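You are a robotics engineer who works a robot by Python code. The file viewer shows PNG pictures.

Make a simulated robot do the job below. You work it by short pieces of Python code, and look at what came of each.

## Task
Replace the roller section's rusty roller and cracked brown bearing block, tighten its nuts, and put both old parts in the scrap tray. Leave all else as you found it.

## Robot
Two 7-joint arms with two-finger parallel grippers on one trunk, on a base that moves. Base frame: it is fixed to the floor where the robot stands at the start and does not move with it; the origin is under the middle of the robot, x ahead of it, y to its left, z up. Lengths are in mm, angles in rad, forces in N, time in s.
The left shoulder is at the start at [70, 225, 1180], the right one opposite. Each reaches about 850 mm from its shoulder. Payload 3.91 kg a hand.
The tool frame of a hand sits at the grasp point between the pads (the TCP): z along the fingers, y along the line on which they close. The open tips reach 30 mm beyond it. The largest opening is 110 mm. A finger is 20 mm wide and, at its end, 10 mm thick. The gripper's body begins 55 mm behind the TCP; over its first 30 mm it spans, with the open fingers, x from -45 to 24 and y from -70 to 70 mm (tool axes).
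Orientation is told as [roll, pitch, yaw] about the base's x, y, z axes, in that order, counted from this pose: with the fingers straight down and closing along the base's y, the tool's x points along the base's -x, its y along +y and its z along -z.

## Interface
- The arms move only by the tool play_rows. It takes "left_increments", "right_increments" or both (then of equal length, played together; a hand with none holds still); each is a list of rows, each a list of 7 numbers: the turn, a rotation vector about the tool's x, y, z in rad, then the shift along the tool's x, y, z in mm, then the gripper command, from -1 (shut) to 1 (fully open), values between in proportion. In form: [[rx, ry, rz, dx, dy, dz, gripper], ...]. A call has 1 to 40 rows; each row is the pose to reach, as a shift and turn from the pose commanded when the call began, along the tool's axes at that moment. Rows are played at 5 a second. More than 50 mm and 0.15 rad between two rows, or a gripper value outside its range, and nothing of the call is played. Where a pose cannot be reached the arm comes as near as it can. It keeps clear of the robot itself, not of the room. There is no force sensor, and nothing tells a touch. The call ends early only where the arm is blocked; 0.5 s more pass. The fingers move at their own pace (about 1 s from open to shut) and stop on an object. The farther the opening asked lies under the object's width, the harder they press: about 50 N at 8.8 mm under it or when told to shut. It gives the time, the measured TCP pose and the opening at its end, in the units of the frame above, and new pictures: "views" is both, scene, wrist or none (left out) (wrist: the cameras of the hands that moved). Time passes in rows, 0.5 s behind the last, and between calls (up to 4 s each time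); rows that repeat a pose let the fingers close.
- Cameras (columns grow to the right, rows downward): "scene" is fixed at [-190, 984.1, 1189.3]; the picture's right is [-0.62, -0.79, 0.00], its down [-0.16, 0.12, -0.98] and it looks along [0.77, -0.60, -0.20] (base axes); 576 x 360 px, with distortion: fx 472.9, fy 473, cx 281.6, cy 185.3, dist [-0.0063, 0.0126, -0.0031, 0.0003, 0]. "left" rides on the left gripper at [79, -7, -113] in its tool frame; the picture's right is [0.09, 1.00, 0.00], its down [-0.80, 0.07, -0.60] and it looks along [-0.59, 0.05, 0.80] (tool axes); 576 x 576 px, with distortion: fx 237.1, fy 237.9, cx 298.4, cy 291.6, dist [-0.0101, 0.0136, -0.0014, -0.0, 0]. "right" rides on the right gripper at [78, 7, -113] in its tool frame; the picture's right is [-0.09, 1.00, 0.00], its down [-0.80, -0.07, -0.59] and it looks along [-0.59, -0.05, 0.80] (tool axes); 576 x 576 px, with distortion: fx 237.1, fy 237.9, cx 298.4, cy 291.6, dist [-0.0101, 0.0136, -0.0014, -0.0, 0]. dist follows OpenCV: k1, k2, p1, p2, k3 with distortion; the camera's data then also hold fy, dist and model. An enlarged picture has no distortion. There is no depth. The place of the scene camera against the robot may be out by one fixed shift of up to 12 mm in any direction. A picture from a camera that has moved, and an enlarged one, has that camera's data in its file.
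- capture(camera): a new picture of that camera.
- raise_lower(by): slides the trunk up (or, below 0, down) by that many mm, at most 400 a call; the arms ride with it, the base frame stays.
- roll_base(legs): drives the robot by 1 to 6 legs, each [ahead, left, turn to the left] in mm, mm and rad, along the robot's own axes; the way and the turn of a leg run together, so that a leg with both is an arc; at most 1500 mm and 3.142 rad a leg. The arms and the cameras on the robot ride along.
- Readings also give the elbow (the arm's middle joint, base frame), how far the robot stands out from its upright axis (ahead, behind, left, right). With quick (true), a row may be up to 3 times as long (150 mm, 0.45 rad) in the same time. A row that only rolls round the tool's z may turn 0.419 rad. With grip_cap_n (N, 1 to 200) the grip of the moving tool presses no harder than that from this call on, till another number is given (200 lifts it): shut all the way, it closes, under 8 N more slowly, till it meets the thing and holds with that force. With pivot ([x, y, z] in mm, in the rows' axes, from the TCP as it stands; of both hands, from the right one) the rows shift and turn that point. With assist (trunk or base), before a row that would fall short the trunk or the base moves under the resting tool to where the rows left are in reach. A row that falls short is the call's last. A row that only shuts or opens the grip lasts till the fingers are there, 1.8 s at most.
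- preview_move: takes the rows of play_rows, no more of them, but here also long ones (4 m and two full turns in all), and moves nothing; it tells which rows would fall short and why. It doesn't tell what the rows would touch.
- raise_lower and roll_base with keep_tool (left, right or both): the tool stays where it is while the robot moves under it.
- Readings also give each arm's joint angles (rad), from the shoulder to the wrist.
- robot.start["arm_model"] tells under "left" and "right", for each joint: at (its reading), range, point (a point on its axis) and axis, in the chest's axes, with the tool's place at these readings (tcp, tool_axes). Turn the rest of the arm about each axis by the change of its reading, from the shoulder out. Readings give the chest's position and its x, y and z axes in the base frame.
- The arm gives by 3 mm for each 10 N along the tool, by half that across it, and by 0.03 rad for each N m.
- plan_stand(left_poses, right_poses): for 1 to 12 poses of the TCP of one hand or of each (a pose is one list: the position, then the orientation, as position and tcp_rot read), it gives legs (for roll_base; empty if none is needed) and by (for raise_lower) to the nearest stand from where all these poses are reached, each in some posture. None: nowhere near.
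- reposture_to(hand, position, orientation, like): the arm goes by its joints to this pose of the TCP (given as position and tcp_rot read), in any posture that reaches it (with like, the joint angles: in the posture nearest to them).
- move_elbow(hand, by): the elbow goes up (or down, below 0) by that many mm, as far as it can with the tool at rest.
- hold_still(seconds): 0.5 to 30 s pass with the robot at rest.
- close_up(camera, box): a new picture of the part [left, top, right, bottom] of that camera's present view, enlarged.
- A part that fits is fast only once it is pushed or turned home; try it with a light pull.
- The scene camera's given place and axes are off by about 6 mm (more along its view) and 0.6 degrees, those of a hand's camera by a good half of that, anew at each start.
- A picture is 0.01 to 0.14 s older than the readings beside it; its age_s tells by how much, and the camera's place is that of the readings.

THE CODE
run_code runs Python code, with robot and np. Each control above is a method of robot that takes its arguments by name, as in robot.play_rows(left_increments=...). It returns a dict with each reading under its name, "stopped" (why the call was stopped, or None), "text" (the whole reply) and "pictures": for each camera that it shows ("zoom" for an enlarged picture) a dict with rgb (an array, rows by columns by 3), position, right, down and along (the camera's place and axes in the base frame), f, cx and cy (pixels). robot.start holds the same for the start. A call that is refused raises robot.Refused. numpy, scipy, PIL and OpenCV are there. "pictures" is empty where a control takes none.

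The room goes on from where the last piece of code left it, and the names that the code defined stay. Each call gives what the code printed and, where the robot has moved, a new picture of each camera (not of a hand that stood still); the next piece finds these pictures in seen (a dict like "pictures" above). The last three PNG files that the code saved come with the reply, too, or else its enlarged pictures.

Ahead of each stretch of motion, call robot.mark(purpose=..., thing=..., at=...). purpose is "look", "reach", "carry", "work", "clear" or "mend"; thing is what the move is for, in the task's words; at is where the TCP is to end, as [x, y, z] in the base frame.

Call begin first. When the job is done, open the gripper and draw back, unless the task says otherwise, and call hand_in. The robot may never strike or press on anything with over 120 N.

Request:
begin()

```text
The code runs in /workdir/runs/start0.
time: 0.0
left_position: [444.7, 342.3, 1102.5]
left_tcp_rot: [-0.003, 0.002, 0.002]
left_grip_width: 110.1
left_joint angles: [-0.3, 2.391, 0.419, 1.84, -1.309, 0.737, 2.246]
left_elbow: [154.6, 419.0, 1390.9]
right_position: [305.0, -32.4, 1091.5]
right_tcp_rot: [-0.001, 0.0, 0.0]
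right_grip_width: 109.8
right_joint angles: [2.311, 0.426, -1.595, 2.201, -1.372, 0.703, -2.875]
right_elbow: [278.2, -330.1, 1370.1]
trunk travel left (down, up): [-675.0, 265.0]
robot x, y, heading: [2.0, 0.3, -0.003]
stands out: [497.0, 265.0, 505.0, 388.0]
chest position: [3.0, 1.3, 1179.7]
chest axes: [[1.0, 0.0, -0.0033], [0.0, 1.0, -0.0011], [0.0033, 0.0011, 1.0]]
at 0 s; pictures: scene, right, left
```

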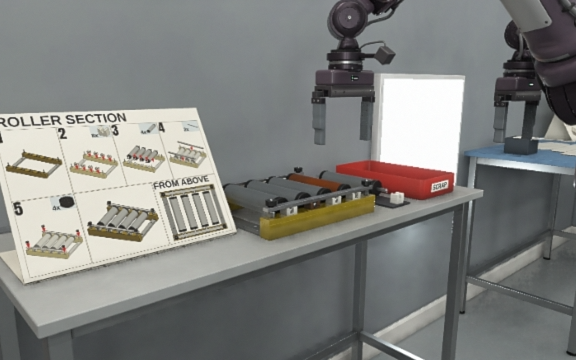

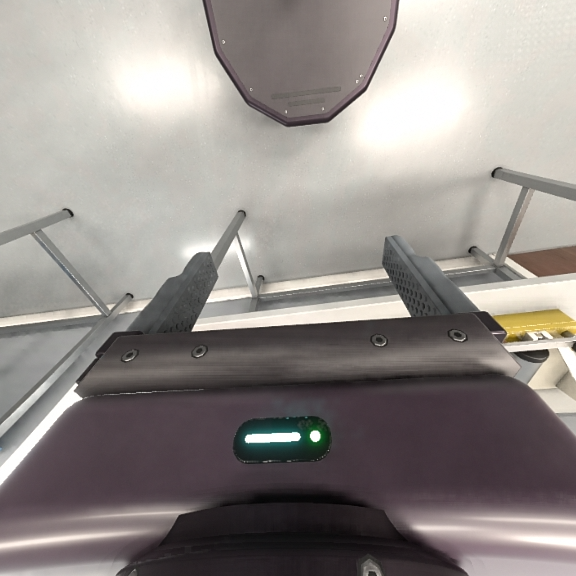

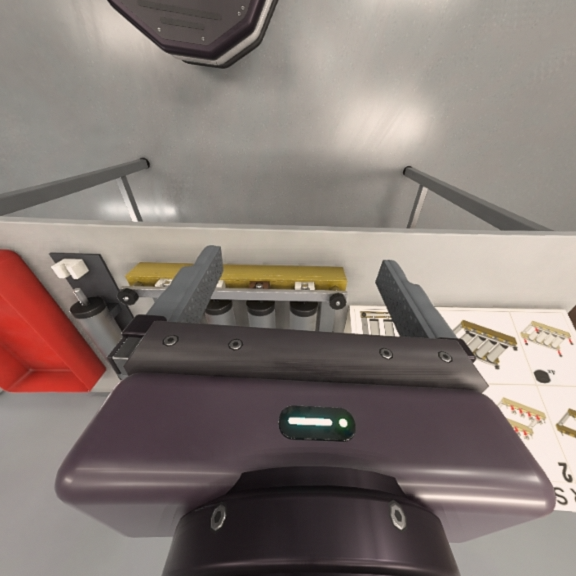

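```python
from PIL import Image
print(robot.start.keys())
print(robot.start['arm_model'])
for k,v in robot.start['pictures'].items():
    print(k,{a:b for a,b in v.items() if a!='rgb'})
a=robot.close_up(camera='scene',box=[0,100,240,290])
b=robot.close_up(camera='scene',box=[215,150,385,250])
c=robot.close_up(camera='scene',box=[325,145,475,230])
```

```text
dict_keys(['stopped', 'text', 'time', 'left_position', 'left_tcp_rot', 'left_grip_width', 'left_joint angles', 'left_elbow', 'right_position', 'right_tcp_rot', 'right_grip_width', 'right_joint angles', 'right_elbow', 'trunk travel left (down, up)', 'robot x, y, heading', 'stands out', 'chest position', 'chest axes', 'pictures', 'arm_model'])
{'left': {'at': [-0.2995, 2.39197, 0.41888, 1.83958, -1.3083, 0.7367, 2.24641], 'range': [[-1.15192, 2.96706], [-0.40143, 2.56563], [-2.56563, 2.56563], [0.03491, 2.51327], [-1.46608, 1.46608], [-2.00713, 2.00713], [-3.00197, 3.00197]], 'point': [[66.1, 153.7, 0.6], [66.1, 223.7, 0.7], [85.3, 285.0, 63.7], [149.3, 421.9, 210.9], [404.6, 300.2, 170.8], [436.4, 339.6, 115.5], [436.7, 339.6, 60.5]], 'axis': [[0.0, -1.0, -0.0011], [0.9565, 0.0003, -0.2919], [-0.2136, -0.6806, -0.7008], [0.2073, 0.6694, -0.7134], [-0.4594, -0.5772, -0.6751], [-0.7803, 0.6254, -0.0036], [-0.0056, -0.0012, 1.0]], 'slides': [False, False, False, False, False, False, False], 'tcp': [437.5, 339.8, -74.5], 'tool_axes': [[-1.0, 0.0, -0.0056], [0.0, 1.0, 0.0012], [0.0056, 0.0012, -1.0]]}, 'right': {'at': [2.31047, 0.42673, -1.59593, 2.20051, -1.37096, 0.70372, -2.87403], 'range': [[-1.15192, 2.96706], [-0.40143, 2.56563], [-2.56563, 2.56563], [0.03491, 2.51327], [-1.46608, 1.46608], [-2.00713, 2.00713], [-3.00197, 3.00197]], 'point': [[66.1, -156.3, 0.2], [66.1, -226.3, 0.2], [126.4, -263.6, 55.5], [273.7, -332.5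, 190.0], [249.9, -49.3, 160.2], [297.0, -36.4, 103.3], [297.3, -36.3, 48.3]], 'axis': [[0.0, -1.0, -0.0011], [0.6764, 0.0008, -0.7365], [0.6705, -0.4145, 0.6153], [-0.6686, 0.022, 0.7433], [0.7313, 0.2008, 0.6518], [-0.2649, 0.9643, 0.0002], [0.006, 0.0018, -1.0]], 'slides': [False, False, False, False, False, False, False], 'tcp': [298.1, -36.0, -86.7], 'tool_axes': [[-1.0, -0.0005, -0.006], [-0.0005, 1.0, 0.0018], [0.006, 0.0018, -1.0]]}}
scene {'position': array([-190. ,  984.1, 1189.3]), 'right': array([-0.617, -0.787,  0.   ]), 'down': array([-0.1592,  0.1248, -0.9793]), 'along': array([ 0.7707, -0.6043, -0.2023]), 'f': 472.9, 'cx': 281.6, 'cy': 185.3, 'fy': 473.0, 'dist': array([-0.0063,  0.0126, -0.0031,  0.0003,  0.    ]), 'model': 'radial', 'age_s': 0.123}
right {'position': array([ 227.2,  -27. , 1203.3]), 'right': array([8.660e-02, 9.963e-01, 7.000e-04]), 'down': array([ 0.8015, -0.0701,  0.5939]), 'along': array([ 0.5918, -0.0509, -0.8045]), 'f': 237.1, 'cx': 298.4, 'cy': 291.6, 'fy': 237.9, 'dist': array([-0.0101,  0.0136, -0.0014, -0.    ,  0.    ]), 'model': 'radial', 'age_s': 0.049}
left {'position': array([ 366.9,  336.7, 1214.6]), 'right': array([-0.0868,  0.9962,  0.0017]), 'down': array([0.8018, 0.0689, 0.5936]), 'along': array([ 0.5911,  0.0529, -0.8048]), 'f': 237.1, 'cx': 298.4, 'cy': 291.6, 'fy': 237.9, 'dist': array([-0.0101,  0.0136, -0.0014, -0.    ,  0.    ]), 'model': 'radial', 'age_s': 0.038}
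at 0 s; pictures: 002_zoom.png, 003_zoom.png, 004_zoom.png
```

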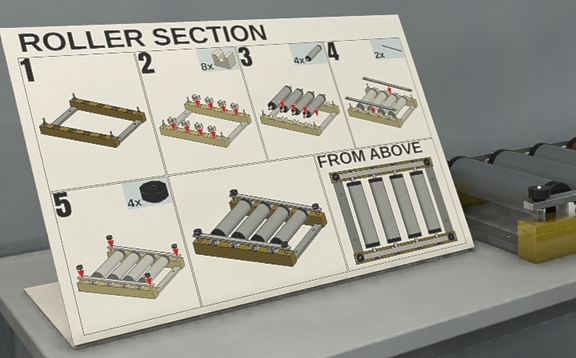

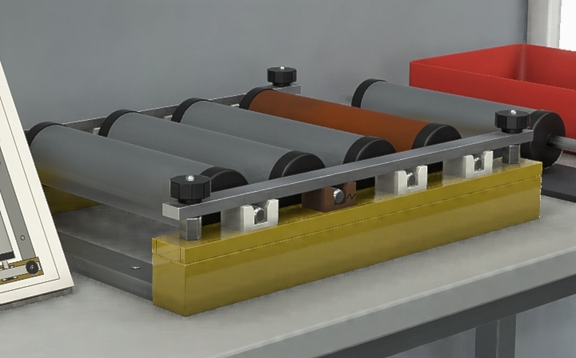

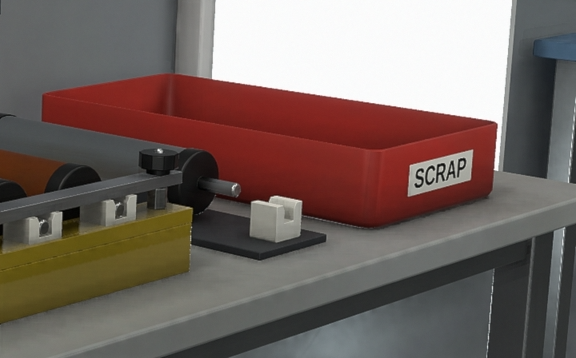

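```python
a=robot.close_up(camera='scene',box=[55,115,155,180])
b=robot.close_up(camera='scene',box=[145,110,235,180])
c=robot.close_up(camera='scene',box=[0,185,160,275])
```

```text
at 0 s; pictures: 005_zoom.png, 006_zoom.png, 007_zoom.png
```

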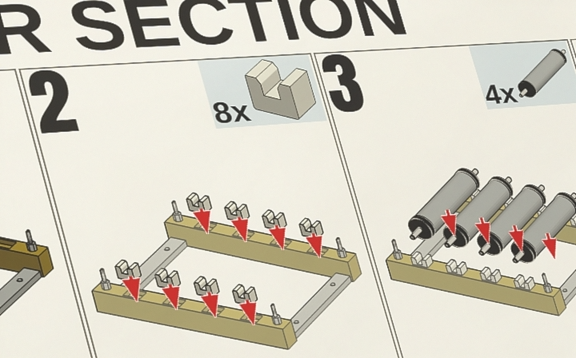

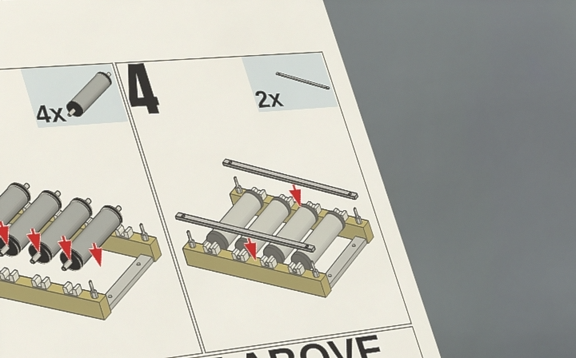

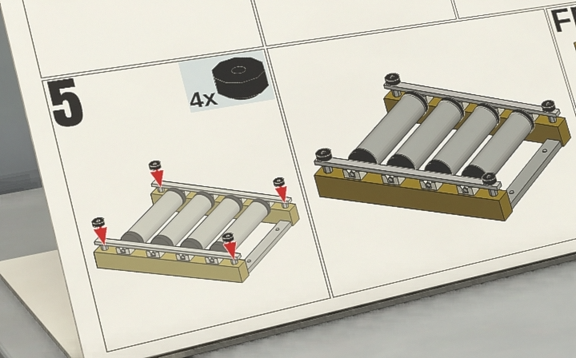

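```python
a=robot.close_up(camera='left',box=[215,240,365,350])
b=robot.close_up(camera='left',box=[30,230,200,360])
c=robot.close_up(camera='scene',box=[245,175,335,240])
```

```text
at 0 s; pictures: 008_zoom.png, 009_zoom.png, 010_zoom.png
```

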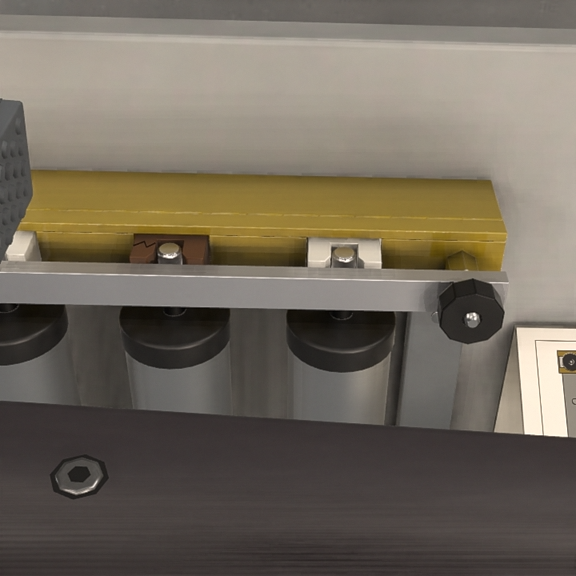

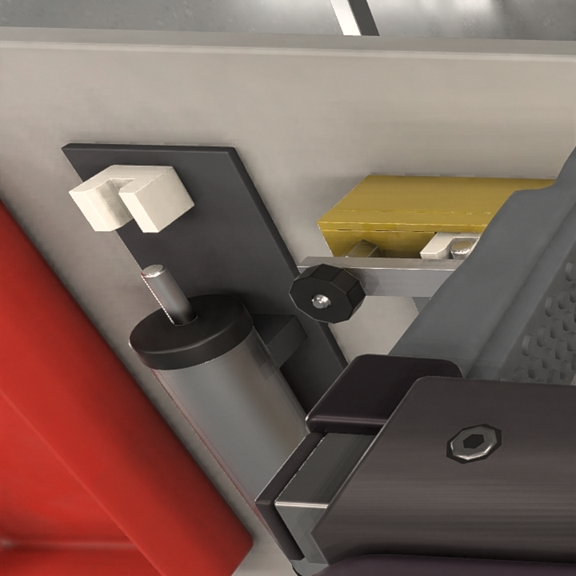

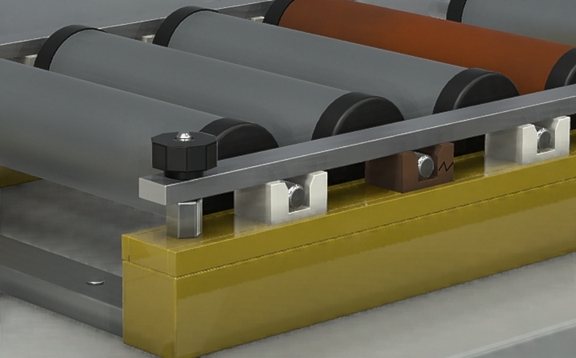

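```python
import cv2, os, json
from scipy.spatial.transform import Rotation as Rot
np.set_printoptions(precision=3,suppress=True,linewidth=150)
print(os.listdir('.'))
def ray(p,u,v):
    K=np.array([[p['f'],0,p['cx']],[0,p.get('fy',p['f']),p['cy']],[0,0,1.]])
    d=np.array(p['dist']) if p.get('dist') is not None else np.zeros(5)
    x,y=cv2.undistortPoints(np.array([[[u,v]]],float),K,d)[0,0]
    r=x*np.array(p['right'])+y*np.array(p['down'])+np.array(p['along'])
    return np.array(p['position'],float),r/np.linalg.norm(r)
def proj(p,P):
    P=np.atleast_2d(np.array(P,float))-p['position']
    Q=np.stack([P@p['right'],P@p['down'],P@p['along']],1)
    K=np.array([[p['f'],0,p['cx']],[0,p.get('fy',p['f']),p['cy']],[0,0,1.]])
    d=np.array(p['dist']) if p.get('dist') is not None else np.zeros(5)
    return cv2.projectPoints(Q,np.zeros(3),np.zeros(3),K,d)[0][:,0,:]
def tri(*obs):
    A=np.zeros((3,3));b=np.zeros(3);rs=[ray(*o) for o in obs]
    for o,r in rs:
        M=np.eye(3)-np.outer(r,r);A+=M;b+=M@o
    X=np.linalg.solve(A,b)
    return X,[round(float(np.linalg.norm(np.cross(X-o,r))),2) for o,r in rs]
def onz(p,u,v,z):
    o,r=ray(p,u,v);return o+r*(z-o[2])/r[2]
def zoom(cam,box):
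    return robot.close_up(camera=cam,box=box)['pictures']['zoom']
L1=a['pictures']['zoom'];L2=b['pictures']['zoom'];S3=c['pictures']['zoom']
print({k:v for k,v in L1.items() if k!='rgb'})
S1=zoom('scene',[215,150,385,250]);S2=zoom('scene',[325,145,475,230])
print('nut near left stud tip',tri((S3,185,134),(L1,472,321)))
print('nut near right stud tip',tri((S2,159,151),(L2,321,302)))
print('brown axle end',tri((S3,427,166),(L1,169,249)))
print('white axle end',tri((S3,297,194),(L1,344,253)))
print('rail corner top near left',tri((S3,176,254),(L1,505,232)))
print('rail corner bottom near left',tri((S1,187,316),(L1,494,181)))
print('rail corner top near right',tri((S2,192,207),(L2,318,224)))
print('rail corner bottom near right',tri((S2,189,271),(L2,369,176)))
print('spare axle end',tri((S2,236,189),(L2,153,270)))
print('mat corner',tri((S2,326,234),(L2,63,149)),tri((S2,260,251),(L2,231,151)))
```

```text
['now.json', '.link', '.new', '.mark', '.shown', 'printed.txt', 'pics']
{'position': array([ 366.9,  336.7, 1214.6]), 'right': array([-0.087,  0.996,  0.002]), 'down': array([0.802, 0.069, 0.594]), 'along': array([ 0.591,  0.053, -0.805]), 'f': 908.6, 'cx': 320.3, 'cy': 274.6, 'age_s': 0.038}
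nut near left stud tip (array([571.735, 411.4  , 961.224]), [2.54, 2.54])
nut near right stud tip (array([576.666, 124.581, 968.117]), [3.88, 3.88])
brown axle end (array([565.481, 297.313, 934.218]), [0.32, 0.32])
white axle end (array([564.274, 364.093, 932.786]), [1.29, 1.29])
rail corner top near left (array([557.71 , 426.97 , 920.944]), [1.79, 1.79])
rail corner bottom near left (array([556.936, 428.032, 880.584]), [0.24, 0.24])
rail corner top near right (array([566.447, 104.306, 930.324]), [4.95, 4.95])
rail corner bottom near right (array([568.825, 101.552, 886.82 ]), [4.73, 4.73])
spare axle end (array([602.08 ,  18.072, 924.044]), [5.29, 5.29])
mat corner (array([562.521, -28.414, 891.657]), [7.35, 7.35]) (array([556.06 ,  48.629, 893.84 ]), [6.19, 6.19])
at 0 s; pictures: 011_zoom.png, 012_zoom.png
```

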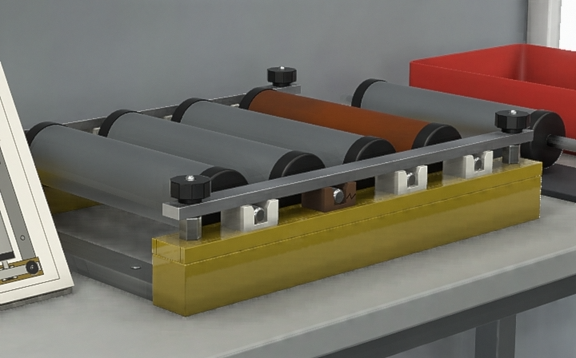

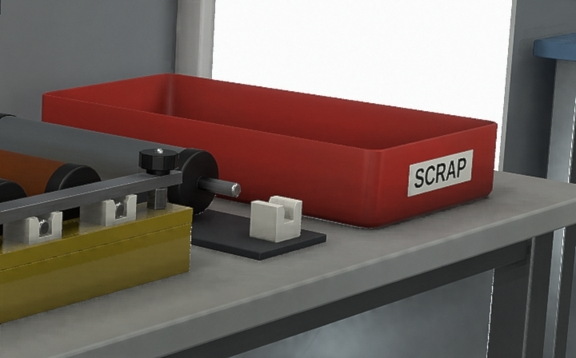

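```python
S0=robot.start['pictures']['scene'];L0=robot.start['pictures']['left'];R0=robot.start['pictures']['right']
print('bench front edge L0',onz(L0,20,222,880),onz(L0,300,229,880),onz(L0,570,236,880))
print('bench corner S',onz(S0,40,327,880),onz(S0,483,190,880),onz(S0,0,258,880))
print('bench back edge L0',onz(L0,20,392,880),onz(L0,100,393,880))
print('far nut right',onz(S1,282,68,961),'near right',onz(S1,512,110,961),'near left',onz(S1,190,176,961))
print('tray top corners',[onz(S2,*q,930) for q in [(42,95),(170,74),(497,123),(380,150)]])
print('tray bottom',[onz(S2,*q,880) for q in [(378,226),(491,197)]])
print('board bottom',[onz(S0,*q,880) for q in [(24,283),(237,233),(0,254)]], onz(L0,350,305,880),onz(L0,570,311,880))
print('mat',[onz(L2,*q,884) for q in [(63,149),(231,151),(345,365)]])
print('tray L0',[onz(L0,*q,930) for q in [(0,250),(12,251),(92,390),(5,390)]])
print('legs', onz(L0,145,163,0),onz(L0,408,171,0),onz(R0,241,214,0),onz(R0,497,173,0))
print('base front',onz(R0,300,124,200),onz(R0,300,124,0))
a=zoom('scene',[215,160,325,215]);b=zoom('scene',[340,160,420,215]);c=zoom('scene',[150,175,230,245])
```

```text
bench front edge L0 [525.093 -47.079 880.   ] [499.092 351.151 880.   ] [477.013 751.997 880.   ]
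bench corner S [455.768 882.546 880.   ] [ 546.412 -381.054  880.   ] [782.77  883.419 880.   ]
bench back edge L0 [ 981.84  -304.821  880.   ] [ 976.201 -117.949  880.   ]
far nut right [854.472 103.178 961.   ] near right [602.567  90.416 961.   ] near left [580.212 408.108 961.   ]
tray top corners [array([ 942.542, -137.996,  930.   ]), array([ 956.037, -320.922,  930.   ]), array([ 615.061, -328.789,  930.   ]), array([ 604.451, -157.466,  930.   ])]
tray bottom [array([ 582.344, -129.041,  880.   ]), array([ 586.916, -282.276,  880.   ])]
board bottom [array([628.413, 870.944, 880.   ]), array([644.737, 452.767, 880.   ]), array([807.334, 880.033, 880.   ])] [634.884 455.504 880.   ] [614.931 864.452 880.   ]
mat [array([571.816, -30.595, 884.   ]), array([566.36 ,  44.408, 884.   ]), array([696.902,  53.074, 884.   ])]
tray L0 [array([543.249, -36.66 , 930.   ]), array([543.272, -23.149, 930.   ]), array([874.29 , -61.922, 930.   ]), array([ 883.008, -232.351,  930.   ])]
legs [ 598.933 -340.829   -0.   ] [526.223 862.999   0.   ] [ 600.212 -351.628    0.   ] [519.901 866.196   0.   ]
base front [250.556 -22.779 200.   ] [255.212 -21.937   0.   ]
at 0 s; pictures: 013_zoom.png, 014_zoom.png, 015_zoom.png
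```

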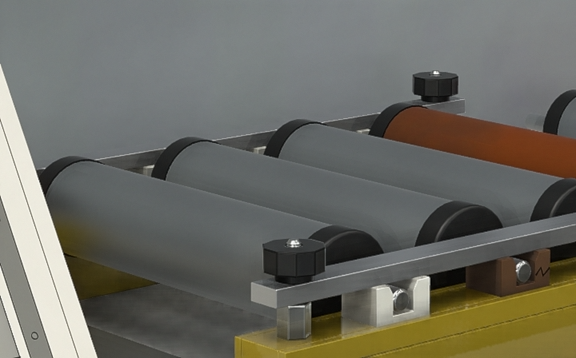

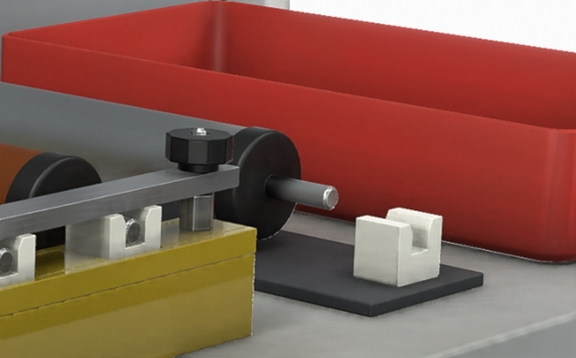

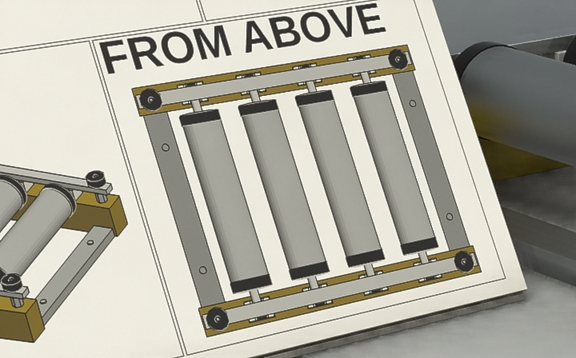

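```python
def ony(p,u,v,y):
    o,r=ray(p,u,v);return o+r*(y-o[1])/r[1]
def onx(p,u,v,x):
    o,r=ray(p,u,v);return o+r*(x-o[0])/r[0]
print('board top right',[ony(S0,195,107,y) for y in (455,460,465)], ony(S0,237,233,455))
print(tri((S0,237,233),(L0,350,305)))
print('left gripper body',[onx(S0,u,v,444.7-20) for u,v in [(317,71),(374,72),(313,97),(376,97),(320,144),(365,140),(385,55)]])
print(proj(S0,[[444.7,342.3+60,1072.5],[444.7,342.3-60,1072.5],[366.9,336.7,1214.6]]))
a=zoom('scene',[295,0,415,150]);b=zoom('scene',[470,0,576,170])
```

```text
board top right [array([ 811.201,  455.   , 1144.776]), array([ 801.74 ,  460.   , 1145.197]), array([ 792.279,  465.   , 1145.617])] [641.229 455.    881.3  ]
(array([635.94 , 456.531, 881.489]), [2.08, 2.08])
left gripper body [array([ 424.7  ,  425.594, 1216.59 ]), array([ 424.7  ,  280.668, 1217.633]), array([ 424.7  ,  433.905, 1173.291]), array([ 424.7  ,  272.127, 1171.267]), array([ 424.7  ,  415.811, 1091.487]), array([ 424.7  ,  298.789, 1090.648]), array([ 424.7  ,  251.204, 1249.676])]
[[317.871 152.837]
 [362.754 147.749]
 [377.944  72.349]]
at 0 s; pictures: 016_zoom.png, 017_zoom.png
```

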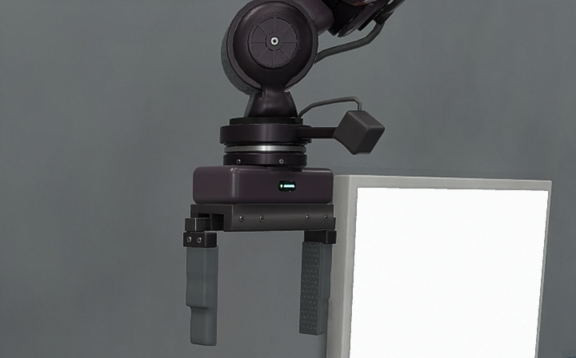

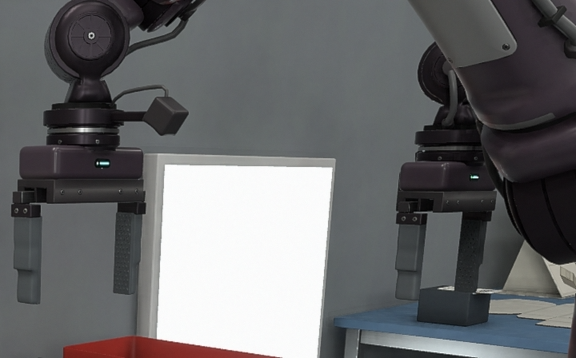

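```python
def Rtool(rpy):
    return Rot.from_euler('xyz',rpy).as_matrix()@np.diag([-1.,1,-1])
for side,P in (('left',L0),('right',R0)):
    p=np.array(robot.start[side+'_position']);R=Rtool(robot.start[side+'_tcp_rot'])
    pts=[p+R@np.array(q) for q in [(10,-55,30),(10,-65,30),(-10,-55,30),(10,55,30),(10,65,30),(-10,55,30)]]
    print(side,proj(P,pts).round(1).tolist())
    print(proj(S0,pts).round(1).tolist())
FA=c['pictures']['zoom'] if isinstance(c,dict) and 'pictures' in c else c
A=np.array([638,455,880.]);B=np.array([617,870,880.]);C=np.array([801,460,1145.])
n=np.cross(B-A,C-A)
def onp(p,u,v):
    o,r=ray(p,u,v);return o+r*((A-o)@n)/(r@n)
q=[onp(FA,*x) for x in [(151,99),(398,60),(463,260),(218,319)]]
print([np.linalg.norm(q[i]-q[(i+1)%4]) for i in range(4)])
a=zoom('left',[170,230,250,310]);b=zoom('left',[360,240,440,320]);c=zoom('scene',[305,110,385,160])
```

```text
left [[211.8, 239.4], [195.9, 238.2], [215.6, 266.5], [379.8, 252.3], [394.4, 253.4], [371.7, 277.5]]
[[364.9, 148.3], [368.3, 147.9], [357.3, 147.4], [323.7, 153.3], [319.7, 153.8], [316.3, 152.1]]
right [[216.4, 252.8], [201.7, 254.0], [224.5, 278.1], [384.5, 239.2], [400.4, 237.9], [380.8, 266.3]]
[[527.3, 146.1], [529.5, 145.8], [518.3, 145.3], [502.2, 150.2], [499.8, 150.6], [492.9, 149.3]]
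[np.float64(115.06778844430866), np.float64(91.2105708069262), np.float64(114.57541751202028), np.float64(92.6889593262774)]
at 0 s; pictures: 018_zoom.png, 019_zoom.png, 020_zoom.png
```

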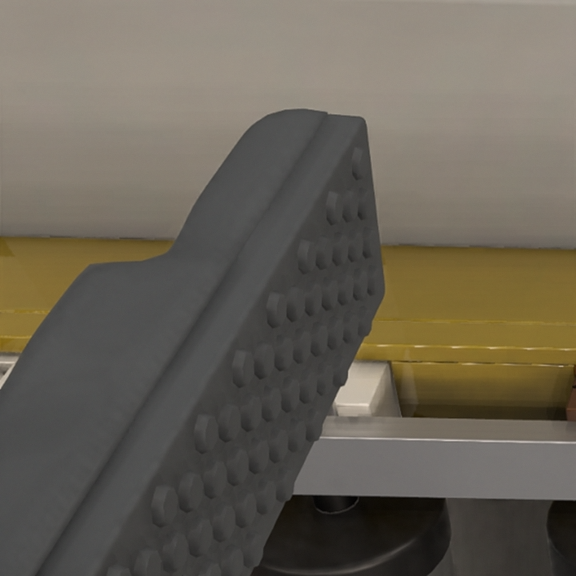

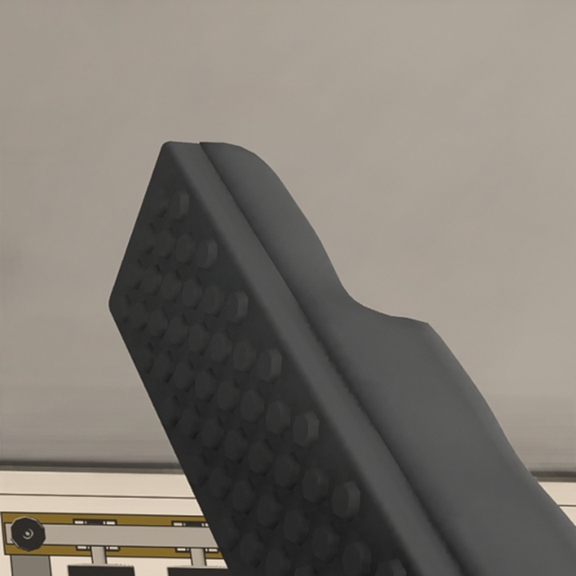

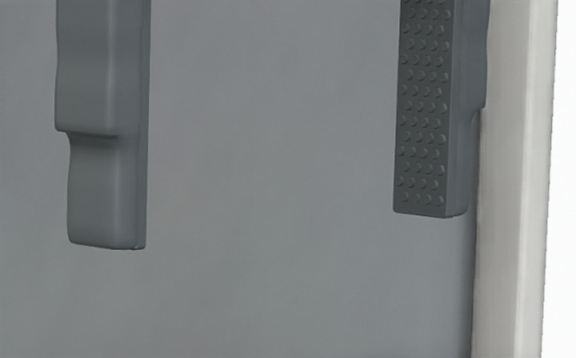

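```python
from scipy.optimize import least_squares
AM=robot.start['arm_model']
def fk(side,q,chest=np.array([3,1.3,1179.7]),CA=np.eye(3),joints=False):
    m=AM[side];R=np.eye(3);t=np.zeros(3);pts=[]
    for i in range(7):
        a=np.array(m['axis'][i]);a=a/np.linalg.norm(a);p=np.array(m['point'][i])
        pts.append(chest+CA@(R@p+t))
        Ri=Rot.from_rotvec(a*(q[i]-m['at'][i])).as_matrix()
        t=t+R@(p-Ri@p);R=R@Ri
    P=chest+CA@(R@np.array(m['tcp'])+t);Rt=CA@R@np.array(m['tool_axes']).T
    return (P,Rt,np.array(pts)) if joints else (P,Rt)
def ik(side,P,Rt,chest,q0=None):
    m=AM[side];lo,hi=np.array(m['range']).T
    q0=np.array(m['at']) if q0 is None else np.array(q0)
    def f(q):
        p,r=fk(side,q,chest)
        return np.r_[p-P,200*Rot.from_matrix(r@Rt.T).as_rotvec(),0.5*(q-q0)[:6]]
    s=least_squares(f,np.clip(q0,lo+.03,hi-.03),bounds=(lo+.02,hi-.02))
    return s.x,np.linalg.norm(s.fun[:6])
for bx,by,dz in [(200,150,0),(220,170,0),(220,170,-60)]:
    ch=np.array([3+bx,1.3+by,1179.7+dz]);print('stand',bx,by,dz)
    for side,pts in (('left',[(572,411,975),(800,424,975),(690,303,950),(807,281,970),(807,281,1080),(550,560,910),(816,138,975)]),('right',[(588,125,975),(816,138,975),(816,138,1080),(720,20,930),(585,5,915),(575,297,945),(750,-150,930),(807,281,970),(800,424,975)])):
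        for P in pts:
            q,e=ik(side,np.array(P,float),Rtool([0,0,-1.57]),ch,np.r_[AM[side]['at'][:6],0.7 if side=='left' else -1.3])
            print(side,P,q.round(2),round(e,1),fk(side,q,ch,joints=True)[2][3].round(0))
```

```text
stand 200 150 0
left (572, 411, 975) [-0.46  2.3   0.46  2.27 -1.05  0.4   1.15] 0.0 [ 376.  593. 1358.]
left (800, 424, 975) [-1.13  2.55  0.96  1.27 -1.29  0.44  0.64] 13.8 [ 507.  530. 1280.]
left (690, 303, 950) [-1.13  2.55  1.09  1.76 -1.26  0.31  1.13] 5.7 [ 506.  529. 1283.]
left (807, 281, 970) [-1.13  2.55  1.07  1.55 -1.08  0.33  0.99] 63.2 [ 506.  529. 1282.]
left (807, 281, 1080) [-1.13  2.55  1.38  1.43 -1.42  0.33  0.87] 63.2 [ 505.  527. 1288.]
left (550, 560, 910) [-0.16  2.06 -0.18  2.12 -1.02  0.23  0.62] 0.0 [ 311.  641. 1314.]
left (816, 138, 975) [-1.13  2.55  1.12  1.71 -0.84  0.25  1.22] 134.6 [ 506.  528. 1283.]
right (588, 125, 975) [ 2.06  0.32 -1.89  1.97 -1.25  0.37 -1.5 ] 0.0 [ 528. -150. 1312.]
right (816, 138, 975) [ 1.97 -0.2  -2.42  0.83 -1.09  0.89 -2.06] 0.0 [ 544.   -3. 1279.]
right (816, 138, 1080) [ 2.1  -0.3  -2.55  0.67 -1.26  1.18 -2.25] 1.4 [ 521.   24. 1311.]
right (720, 20, 930) [ 1.94  0.44 -2.07  1.57 -1.24  0.34 -2.04] 0.0 [ 532. -187. 1273.]
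right (585, 5, 915) [ 1.98  0.69 -2.04  2.14 -1.23  0.16 -1.74] 0.0 [ 495. -253. 1269.]
right (575, 297, 945) [ 2.02 -0.26 -1.9   1.5  -1.15  0.46 -1.36] 0.0 [ 529.   21. 1297.]
right (750, -150, 930) [ 1.96  0.73 -2.16  1.42 -1.29  0.33 -2.49] 0.0 [ 491. -262. 1259.]
right (807, 281, 970) [ 1.97 -0.38 -2.43  0.8  -0.78  0.91 -1.67] 32.9 [ 526.   49. 1274.]
right (800, 424, 975) [ 1.83 -0.38 -1.97  0.77 -0.96  0.46 -1.78] 100.5 [ 534.   54. 1243.]
stand 220 170 0
left (572, 411, 975) [-0.45  2.31  0.5   2.36 -1.03  0.4   1.25] 0.0 [ 396.  610. 1362.]
left (800, 424, 975) [-1.13  2.55  1.    1.34 -1.32  0.42  0.7 ] 7.6 [ 527.  549. 1281.]
left (690, 303, 950) [-1.13  2.55  1.12  1.85 -1.25  0.29  1.22] 8.4 [ 526.  548. 1283.]
left (807, 281, 970) [-1.13  2.55  1.1   1.61 -1.09  0.32  1.05] 62.3 [ 526.  549. 1283.]
left (807, 281, 1080) [-1.13  2.55  1.4   1.5  -1.42  0.33  0.95] 62.0 [ 525.  547. 1289.]
left (550, 560, 910) [-0.11  2.1  -0.24  2.23 -0.97  0.21  0.69] 0.0 [ 324.  656. 1325.]
left (816, 138, 975) [-1.13  2.55  1.14  1.76 -0.83  0.24  1.27] 137.5 [ 526.  548. 1284.]
right (588, 125, 975) [ 2.07  0.39 -1.88  2.08 -1.25  0.35 -1.47] 0.0 [ 541. -152. 1312.]
right (816, 138, 975) [ 1.96 -0.04 -2.21  0.98 -1.24  0.68 -2.13] 0.0 [ 570.  -26. 1283.]
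right (816, 138, 1080) [ 2.2  -0.15 -2.4   0.93 -1.22  1.03 -2.15] 0.0 [ 536.    2. 1342.]
right (720, 20, 930) [ 1.96  0.53 -2.07  1.68 -1.24  0.3  -2.03] 0.0 [ 540. -192. 1273.]
right (585, 5, 915) [ 2.    0.79 -2.05  2.23 -1.26  0.13 -1.75] 0.0 [ 497. -255. 1264.]
right (575, 297, 945) [ 2.02 -0.19 -1.87  1.63 -1.15  0.42 -1.3 ] 0.0 [ 553.   20. 1302.]
right (750, -150, 930) [ 1.98  0.82 -2.16  1.5  -1.31  0.29 -2.51] 0.0 [ 492. -264. 1256.]
right (807, 281, 970) [ 1.99 -0.38 -2.41  0.83 -0.89  0.92 -1.73] 16.7 [ 545.   69. 1279.]
right (800, 424, 975) [ 1.85 -0.38 -1.96  0.79 -1.03  0.48 -1.79] 83.2 [ 552.   74. 1247.]
stand 220 170 -60
left (572, 411, 975) [-0.29  2.31  0.55  2.34 -1.13  0.59  1.22] 0.0 [ 365.  610. 1317.]
left (800, 424, 975) [-1.06  2.55  1.07  1.31 -1.45  0.45  0.64] 10.8 [ 518.  549. 1240.]
left (690, 303, 950) [-1.11  2.55  1.28  1.8  -1.45  0.36  1.17] 4.1 [ 524.  547. 1231.]
left (807, 281, 970) [-1.13  2.55  1.26  1.55 -1.28  0.33  0.99] 59.4 [ 526.  547. 1226.]
left (807, 281, 1080) [-1.02  2.55  1.4   1.48 -1.45  0.41  0.94] 71.5 [ 512.  547. 1253.]
left (550, 560, 910) [ 0.08  2.17 -0.23  2.26 -1.08  0.38  0.69] 0.0 [ 295.  646. 1287.]
left (816, 138, 975) [-1.13  2.55  1.28  1.72 -0.97  0.28  1.25] 132.1 [ 526.  547. 1226.]
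right (588, 125, 975) [ 2.18  0.41 -1.79  2.06 -1.33  0.51 -1.5 ] 0.0 [ 522. -158. 1279.]
right (816, 138, 975) [ 2.08 -0.09 -2.27  0.95 -1.28  0.84 -2.17] 0.0 [ 554.  -14. 1255.]
right (816, 138, 1080) [ 2.26 -0.25 -2.55  0.78 -1.33  1.26 -2.32] 2.3 [ 521.   30. 1292.]
right (720, 20, 930) [ 2.07  0.54 -2.03  1.68 -1.34  0.4  -2.05] 0.0 [ 527. -193. 1241.]
right (585, 5, 915) [ 2.12  0.81 -1.95  2.26 -1.36  0.3  -1.74] 0.0 [ 481. -260. 1228.]
right (575, 297, 945) [ 2.14 -0.16 -1.79  1.63 -1.21  0.54 -1.32] 0.0 [ 538.   12. 1275.]
right (750, -150, 930) [ 2.1   0.81 -2.14  1.49 -1.43  0.37 -2.54] 0.0 [ 484. -261. 1221.]
right (807, 281, 970) [ 2.16 -0.38 -2.5   0.9  -0.68  1.09 -1.55] 17.6 [ 525.   68. 1260.]
right (800, 424, 975) [ 2.05 -0.38 -2.11  0.86 -0.85  0.73 -1.6 ] 84.2 [ 535.   72. 1236.]
at 0 s; pictures: none, as the robot has not moved
```

```python
def ikm(side,P,Rt,chest,q0=None):
    m=AM[side];lo,hi=np.array(m['range']).T
    q0=np.array(m['at']) if q0 is None else np.array(q0)
    def f(q):
        p,r=fk(side,q,chest)
        mg=np.minimum(q-lo,hi-q)[:6]
        return np.r_[p-P,200*Rot.from_matrix(r@Rt.T).as_rotvec(),3*np.maximum(0,0.5-mg),0.1*(q-q0)[:6]]
    s=least_squares(f,np.clip(q0,lo+.03,hi-.03),bounds=(lo+.01,hi-.01),xtol=1e-4,ftol=1e-4)
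    q=s.x
    return q,np.linalg.norm(s.fun[:6]),np.minimum(q-lo,hi-q)[:6].min()
LP=[(572,411,975),(572,411,1030),(800,424,975),(690,303,950),(690,303,1080),(807,281,970),(807,281,1030),(578,268,970),(530,268,915),(880,285,915),(550,520,910)]
RP=[(588,125,975),(816,138,975),(816,138,1030),(720,20,930),(585,5,915),(575,297,945),(750,-150,930),(750,-150,1050),(695,175,1030)]
for bx,by,dz in [(220,0,0),(250,0,0),(250,40,0),(280,20,0),(250,20,50),(250,-30,0)]:
    ch=np.array([3+bx,1.3+by,1179.7+dz]);print('stand',bx,by,dz)
    for side,pts in (('left',LP),('right',RP)):
        out=[]
        for P in pts:
            q,e,mg=ikm(side,np.array(P,float),Rtool([0,0,-1.57]),ch,np.r_[AM[side]['at'][:6],0.7 if side=='left' else -1.3])
            out.append('%.2f/%.0f'%(mg,e))
        print(side,out)
```

```text
stand 220 0 0
left ['0.37/0', '0.30/0', '0.02/0', '0.22/0', '0.09/0', '0.01/3', '0.01/6', '0.20/0', '0.06/0', '0.01/52', '0.49/0']
right ['0.20/0', '0.01/31', '0.01/31', '0.41/0', '0.49/0', '0.01/63', '0.34/0', '0.26/0', '0.01/11']
stand 250 0 0
left ['0.28/0', '0.29/0', '0.11/0', '0.28/0', '0.14/0', '0.01/0', '0.01/0', '0.09/0', '0.01/6', '0.01/34', '0.48/0']
right ['0.21/0', '0.01/20', '0.01/22', '0.43/0', '0.44/0', '0.01/62', '0.34/0', '0.28/0', '0.01/3']
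stand 250 40 0
left ['0.19/0', '0.21/0', '0.09/0', '0.22/0', '0.11/0', '0.01/0', '0.01/1', '0.07/0', '0.01/10', '0.01/43', '0.42/0']
right ['0.33/0', '0.01/2', '0.01/4', '0.42/0', '0.35/0', '0.01/38', '0.31/0', '0.25/0', '0.11/0']
stand 280 20 0
left ['0.14/0', '0.16/0', '0.19/0', '0.32/0', '0.17/0', '0.02/0', '0.01/0', '0.01/4', '0.01/29', '0.01/21', '0.40/0']
right ['0.27/0', '0.01/1', '0.01/3', '0.44/0', '0.31/0', '0.01/51', '0.33/0', '0.28/0', '0.08/0']
stand 250 20 50
left ['0.25/0', '0.23/0', '0.13/0', '0.25/0', '0.19/0', '0.01/0', '0.01/0', '0.11/0', '0.02/0', '0.01/51', '0.50/0']
right ['0.24/0', '0.01/11', '0.01/11', '0.43/0', '0.45/0', '0.01/51', '0.35/0', '0.30/0', '0.04/0']
stand 250 -30 0
left ['0.35/0', '0.28/0', '0.12/0', '0.32/0', '0.15/0', '0.01/0', '0.01/0', '0.11/0', '0.01/1', '0.01/29', '0.48/0']
right ['0.12/0', '0.01/34', '0.01/36', '0.35/0', '0.44/0', '0.01/81', '0.36/0', '0.30/0', '0.01/19']
at 0 s; pictures: none, as the robot has not moved
```

```python
import time
rng=np.random.default_rng(0)
ch0=np.array([3,1.3,1179.7])
lo,hi=np.array(AM['left']['range']).T
for k in range(12):
    q,e,mg=ikm('left',np.array([444.7,342.3,1102.5]),Rtool([0,0,0]),ch0,rng.uniform(lo,hi))
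    if e<2: print(q.round(2),round(mg,2),fk('left',q,ch0,joints=True)[2][3].round(0))
```

```text
[ 2.61 -0.35  2.29  1.86  1.05  0.85 -2.94] 0.05 [ 224.  135. 1422.]
[-0.28  2.46  0.34  1.84 -1.21  0.78  2.27] 0.11 [ 152.  409. 1403.]
[ 2.61 -0.36  2.29  1.86  1.05  0.84 -2.94] 0.05 [ 224.  134. 1421.]
[-0.28  2.46  0.34  1.84 -1.21  0.78  2.27] 0.11 [ 152.  409. 1404.]
at 0 s; pictures: none, as the robot has not moved
```

```python
qL=np.array([2.1,0.4,1.9,1.9,1.25,0.4,-1.3]);qR=np.array([2.1,0.4,-1.9,1.9,-1.25,0.4,-1.3])
print(fk('left',qL),Rot.from_matrix(fk('left',qL)[1]@np.diag([-1.,1,-1])).as_euler('xyz'))
def ev(side,pts,ch,q0,CA=np.eye(3)):
    out=[]
    for P in pts:
        rpy=P[3:] if len(P)>3 else [0,0,-1.57]
        q,e,mg=ikm(side,np.array(P[:3],float),Rot.from_rotvec([rpy[0],rpy[1],0]).as_matrix()@Rtool([0,0,rpy[2]]),ch,q0)
        out.append('%.2f/%.0f'%(mg,e))
    return out
ALL=[(572,411,975),(572,411,1030),(800,424,975),(800,415,975,0.35,0,-1.57),(690,303,950),(690,303,1080),(807,281,970),(807,281,1030),(578,268,970),(530,268,915),(880,285,915),(550,520,910),(588,125,975),(816,138,975),(816,138,1030),(720,20,930),(585,5,915),(575,297,945),(750,-150,930),(750,-150,1050),(695,175,1030)]
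for bx,by,dz in [(230,380,0),(250,420,0),(230,420,40),(220,230,0),(240,250,0)]:
    ch=np.array([3+bx,1.3+by,1179.7+dz]);print('stand',bx,by,dz)
    print('R',ev('right',ALL,ch,qR))
    if by<300: print('L',ev('left',ALL[:12],ch,qL))
```

```text
(array([259.727, 508.021, 902.311]), array([[ 0.764, -0.633,  0.125],
       [-0.576, -0.756, -0.309],
       [ 0.29 ,  0.164, -0.943]])) [0.173 0.295 2.495]
stand 230 380 0
R ['0.49/0', '0.50/0', '0.18/0', '0.50/0', '0.39/0', '0.35/0', '0.31/0', '0.26/0', '0.23/0', '0.10/0', '0.19/0', '0.13/0', '0.10/0', '0.23/0', '0.19/0', '0.15/0', '0.01/2', '0.27/0', '0.01/5', '0.01/25', '0.25/0']
stand 250 420 0
R ['0.34/0', '0.34/0', '0.36/0', '0.50/0', '0.37/0', '0.33/0', '0.32/0', '0.27/0', '0.11/0', '0.01/1', '0.28/0', '0.24/0', '0.01/0', '0.20/0', '0.16/0', '0.09/0', '0.01/32', '0.14/0', '0.01/23', '0.01/42', '0.18/0']
stand 230 420 40
R ['0.41/0', '0.39/0', '0.32/0', '0.50/0', '0.38/0', '0.33/0', '0.32/0', '0.29/0', '0.20/0', '0.11/0', '0.27/0', '0.23/0', '0.04/0', '0.24/0', '0.19/0', '0.19/0', '0.03/0', '0.24/0', '0.01/15', '0.01/36', '0.21/0']
stand 220 230 0
R ['0.03/0', '0.05/0', '0.01/52', '0.01/0', '0.28/0', '0.27/0', '0.10/0', '0.07/0', '0.46/0', '0.43/0', '0.01/25', '0.01/59', '0.30/0', '0.29/0', '0.23/0', '0.29/0', '0.22/0', '0.37/0', '0.17/0', '0.01/0', '0.38/0']
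L ['0.01/74', '0.01/73', '0.01/4', '0.01/39', '0.01/99', '0.01/100', '0.01/28', '0.01/27', '0.01/165', '0.01/165', '0.01/5', '0.01/8']
stand 240 250 0
R ['0.10/0', '0.13/0', '0.01/35', '0.17/0', '0.36/0', '0.36/0', '0.24/0', '0.21/0', '0.45/0', '0.35/0', '0.01/9', '0.01/47', '0.21/0', '0.31/0', '0.26/0', '0.27/0', '0.16/0', '0.43/0', '0.14/0', '0.01/0', '0.38/0']
L ['0.01/87', '0.01/86', '0.01/21', '0.01/49', '0.01/119', '0.01/124', '0.01/44', '0.01/51', '0.01/180', '0.01/178', '0.03/0', '0.01/20']
at 0 s; pictures: none, as the robot has not moved
```

```python
KEY=[(572,411,975),(800,424,975),(800,415,975,0.35,0,-1.57),(807,281,1030),(530,268,915),(880,285,915),(588,125,975),(816,138,1030),(720,20,930),(720,20,1030),(585,5,915),(585,5,1000),(720,-130,930),(720,-130,1030)]
t=time.time()
for bx,by,dz in [(200,340,40),(200,360,100),(230,340,40),(230,340,100),(230,340,160),(230,380,120),(250,340,100),(215,300,100)]:
    ch=np.array([3+bx,1.3+by,1179.7+dz]);print(bx,by,dz,ev('right',KEY,ch,qR))
print(time.time()-t)
```

```text
200 340 40 ['0.35/0', '0.01/8', '0.36/0', '0.26/0', '0.31/0', '0.01/15', '0.24/0', '0.23/0', '0.25/0', '0.14/0', '0.14/0', '0.01/0', '0.18/0', '0.01/0']
200 360 100 ['0.38/0', '0.01/2', '0.40/0', '0.31/0', '0.38/0', '0.01/17', '0.26/0', '0.26/0', '0.33/0', '0.19/0', '0.27/0', '0.06/0', '0.29/0', '0.12/0']
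230 340 40 ['0.35/0', '0.03/0', '0.45/0', '0.30/0', '0.22/0', '0.05/0', '0.21/0', '0.25/0', '0.24/0', '0.12/0', '0.10/0', '0.01/1', '0.16/0', '0.01/0']
230 340 100 ['0.32/0', '0.02/0', '0.44/0', '0.34/0', '0.32/0', '0.01/3', '0.27/0', '0.29/0', '0.32/0', '0.19/0', '0.26/0', '0.03/0', '0.28/0', '0.08/0']
230 340 160 ['0.30/0', '0.01/4', '0.40/0', '0.36/0', '0.41/0', '0.01/12', '0.33/0', '0.33/0', '0.41/0', '0.26/0', '0.43/0', '0.19/0', '0.41/0', '0.20/0']
230 380 120 ['0.43/0', '0.18/0', '0.54/0', '0.35/0', '0.31/0', '0.02/0', '0.24/0', '0.28/0', '0.34/0', '0.18/0', '0.31/0', '0.04/0', '0.35/0', '0.17/0']
250 340 100 ['0.31/0', '0.09/0', '0.49/0', '0.36/0', '0.27/0', '0.23/0', '0.20/0', '0.30/0', '0.31/0', '0.17/0', '0.25/0', '0.01/0', '0.27/0', '0.05/0']
215 300 100 ['0.21/0', '0.01/23', '0.25/0', '0.32/0', '0.44/0', '0.01/19', '0.33/0', '0.30/0', '0.34/0', '0.23/0', '0.29/0', '0.12/0', '0.30/0', '0.12/0']
10.74593472480774
at 0 s; pictures: none, as the robot has not moved
```

```python
robot.mark(purpose='reach',thing='roller section',at=[550,333,1241])
r=robot.raise_lower(by=150);print(r['text'])
r=robot.roll_base(legs=[[243,366,0.003]]);print(r['text'])
last=r
```

```text
time: 2.4
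left_position: [445.2, 341.5, 1249.5]
left_tcp_rot: [-0.003, 0.003, 0.002]
left_grip_width: 110.1
left_joint angles: [-0.298, 2.393, 0.417, 1.838, -1.309, 0.74, 2.244]
left_elbow: [154.4, 422.4, 1537.7]
right_position: [305.7, -33.2, 1239.8]
right_tcp_rot: [-0.003, 0.002, 0.0]
right_grip_width: 109.8
right_joint angles: [2.311, 0.426, -1.597, 2.199, -1.372, 0.707, -2.876]
right_elbow: [279.4, -330.4, 1516.8]
trunk travel left (down, up): [-825.0, 115.0]
robot x, y, heading: [2.0, 0.3, -0.003]
stands out: [498.0, 265.0, 505.0, 387.0]
chest position: [6.1, 0.3, 1328.9]
chest axes: [[1.0, 0.0, -0.0036], [0.0, 1.0, -0.0012], [0.0036, 0.0012, 1.0]]
time: 5.6
left_position: [686.1, 718.2, 1251.1]
left_tcp_rot: [-0.004, 0.003, 0.011]
left_grip_width: 110.1
left_joint angles: [-0.298, 2.395, 0.417, 1.836, -1.309, 0.742, 2.244]
left_elbow: [393.0, 792.9, 1539.9]
right_position: [551.8, 339.6, 1241.1]
right_tcp_rot: [-0.004, 0.004, 0.011]
right_grip_width: 109.8
right_joint angles: [2.313, 0.424, -1.597, 2.197, -1.374, 0.707, -2.876]
right_elbow: [522.0, 40.5, 1519.2]
trunk travel left (down, up): [-824.0, 116.0]
robot x, y, heading: [242.4, 371.8, 0.013]
stands out: [499.0, 265.0, 506.0, 385.0]
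chest position: [248.8, 372.2, 1329.1]
chest axes: [[0.9999, 0.0101, -0.004], [-0.0101, 0.9999, -0.0021], [0.004, 0.0021, 1.0]]
at 6 s; pictures: scene, right, left
```

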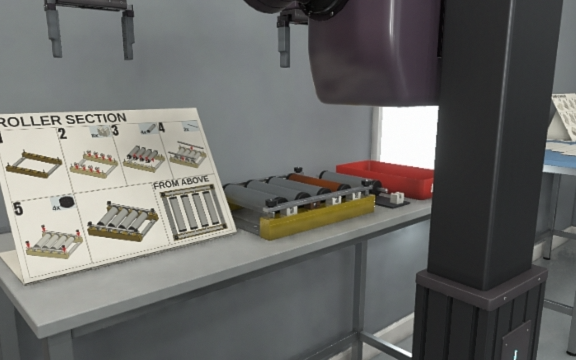

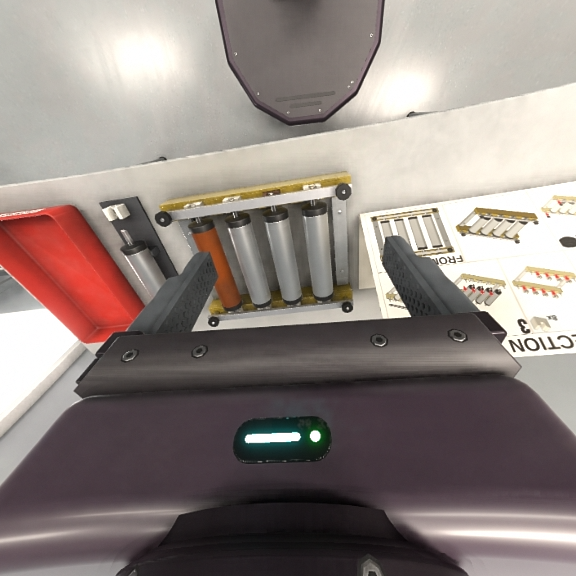

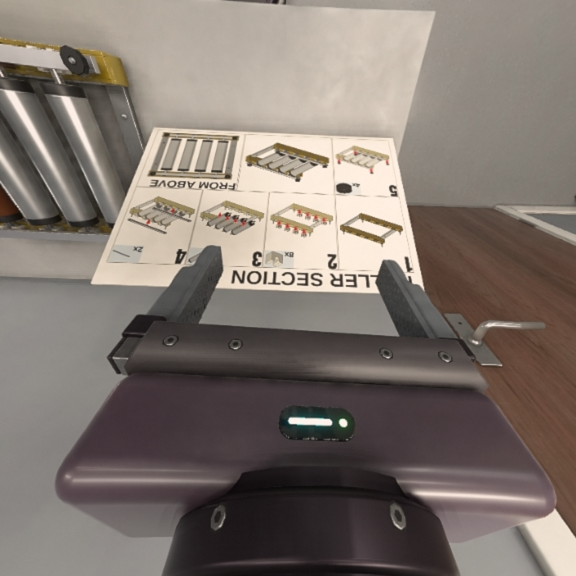

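```python
R1=seen['right'];L3=seen['left'];st1=dict(last)
def save(img,name): Image.fromarray(np.ascontiguousarray(img)).save(name)
Ra=zoom('right',[150,150,370,370]);Rb=zoom('right',[0,170,200,370]);La=zoom('left',[0,30,160,190])
```

```text
at 6 s; pictures: 024_zoom.png, 025_zoom.png, 026_zoom.png
```

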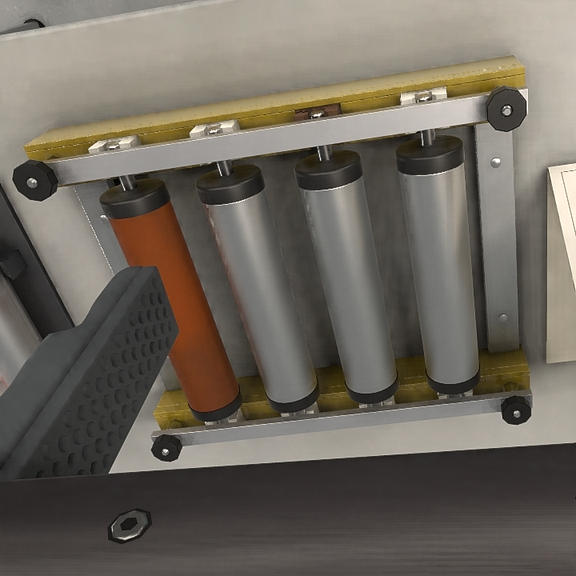

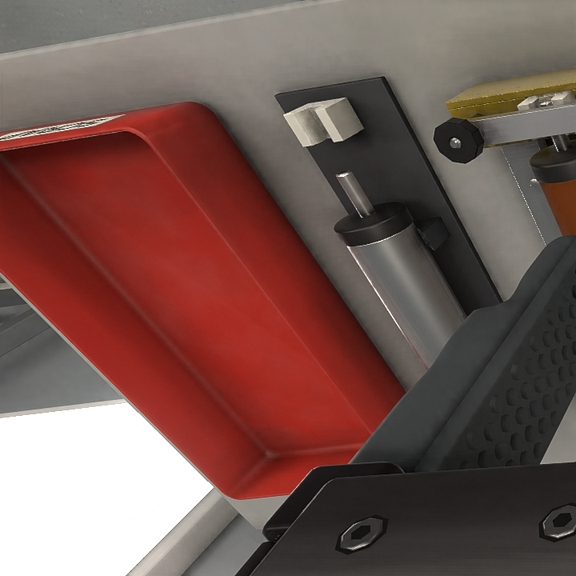

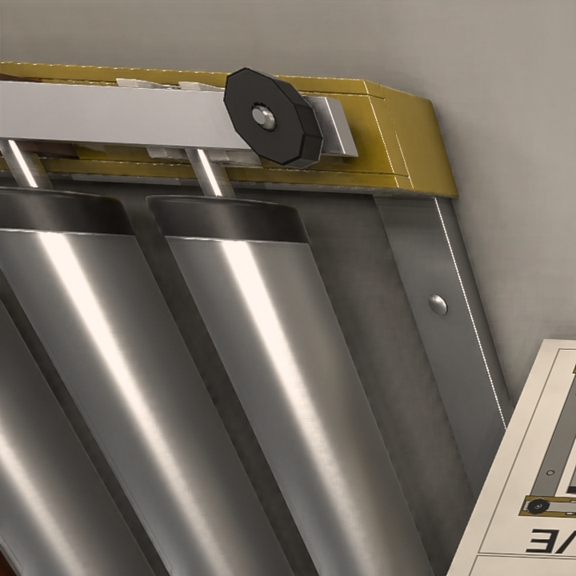

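```python
Rc=zoom('right',[262,150,362,250]);Rd=zoom('right',[150,170,250,270]);Re=zoom('right',[200,230,360,390])
```

```text
at 6 s; pictures: 027_zoom.png, 028_zoom.png, 029_zoom.png
```

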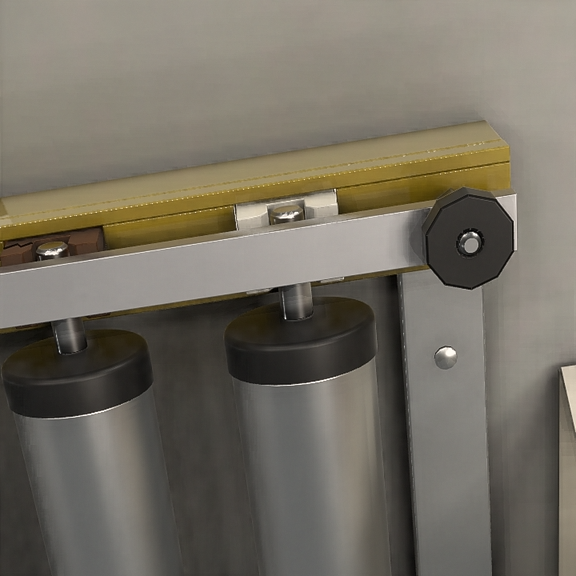

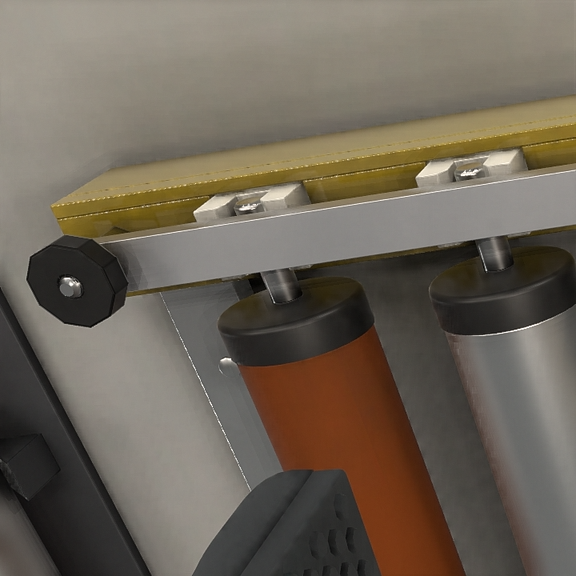

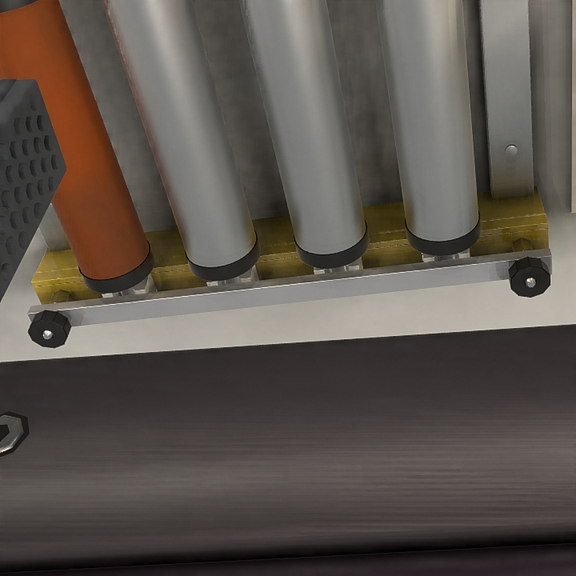

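```python
Rf=zoom('right',[175,220,255,300]);Rg=zoom('right',[360,220,440,300])
OBS=[]   # (name,cam,pic,u,v,sigma_px)
def add(cam,pic,sig=1.5,**kw):
    for n,(u,v) in kw.items(): OBS.append((n,cam,{k:x for k,x in pic.items() if k!='rgb'},u,v,sig))
Sf=zoom('scene',[215,160,325,215])
add('scene',S3,NL=(185,134),axB=(427,166),ax1=(297,194),railNL=(176,254))
add('scene',S2,NR=(159,151),railNR=(192,207),railNRb=(189,271),axS=(236,189),mat1=(326,234),mat2=(260,251))
add('scene',S1,railNLb=(187,316))
add('scene',Sf,FR=(435,71))
add('scene',S0,0.7,bTR=(195,107),bBR=(237,233))
add('left',L1,NL=(472,321),axB=(169,249),ax1=(344,253),railNL=(505,232),railNLb=(494,181),bBR=(517,326))
add('left',L2,NR=(321,302),railNR=(318,224),railNRb=(369,176),axS=(153,270),mat1=(63,149),mat2=(231,151))
add('left',La,NL=(261,116),railNL=(364,81),railNLb=(431,99),bBR=(545,340),bolt1=(437,304))
add('left',L3,0.7,bTR=(92,284))
add('right',Rc,NL=(471,243),railNL=(510,147),railNLb=(487,120),bolt1=(446,357),bBR=(563,366),axB=(52,247),ax1=(288,213))
add('right',Rd,NR=(69,288),railNR=(51,207),railNRb=(110,168))
add('right',Re,FL=(530,284),FR=(47,335))
add('right',Rb,axS=(344,175),mat1=(275,95),mat2=(383,77))
print('ok')
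```

```text
ok
at 6 s; pictures: 030_zoom.png, 031_zoom.png, 032_zoom.png
```

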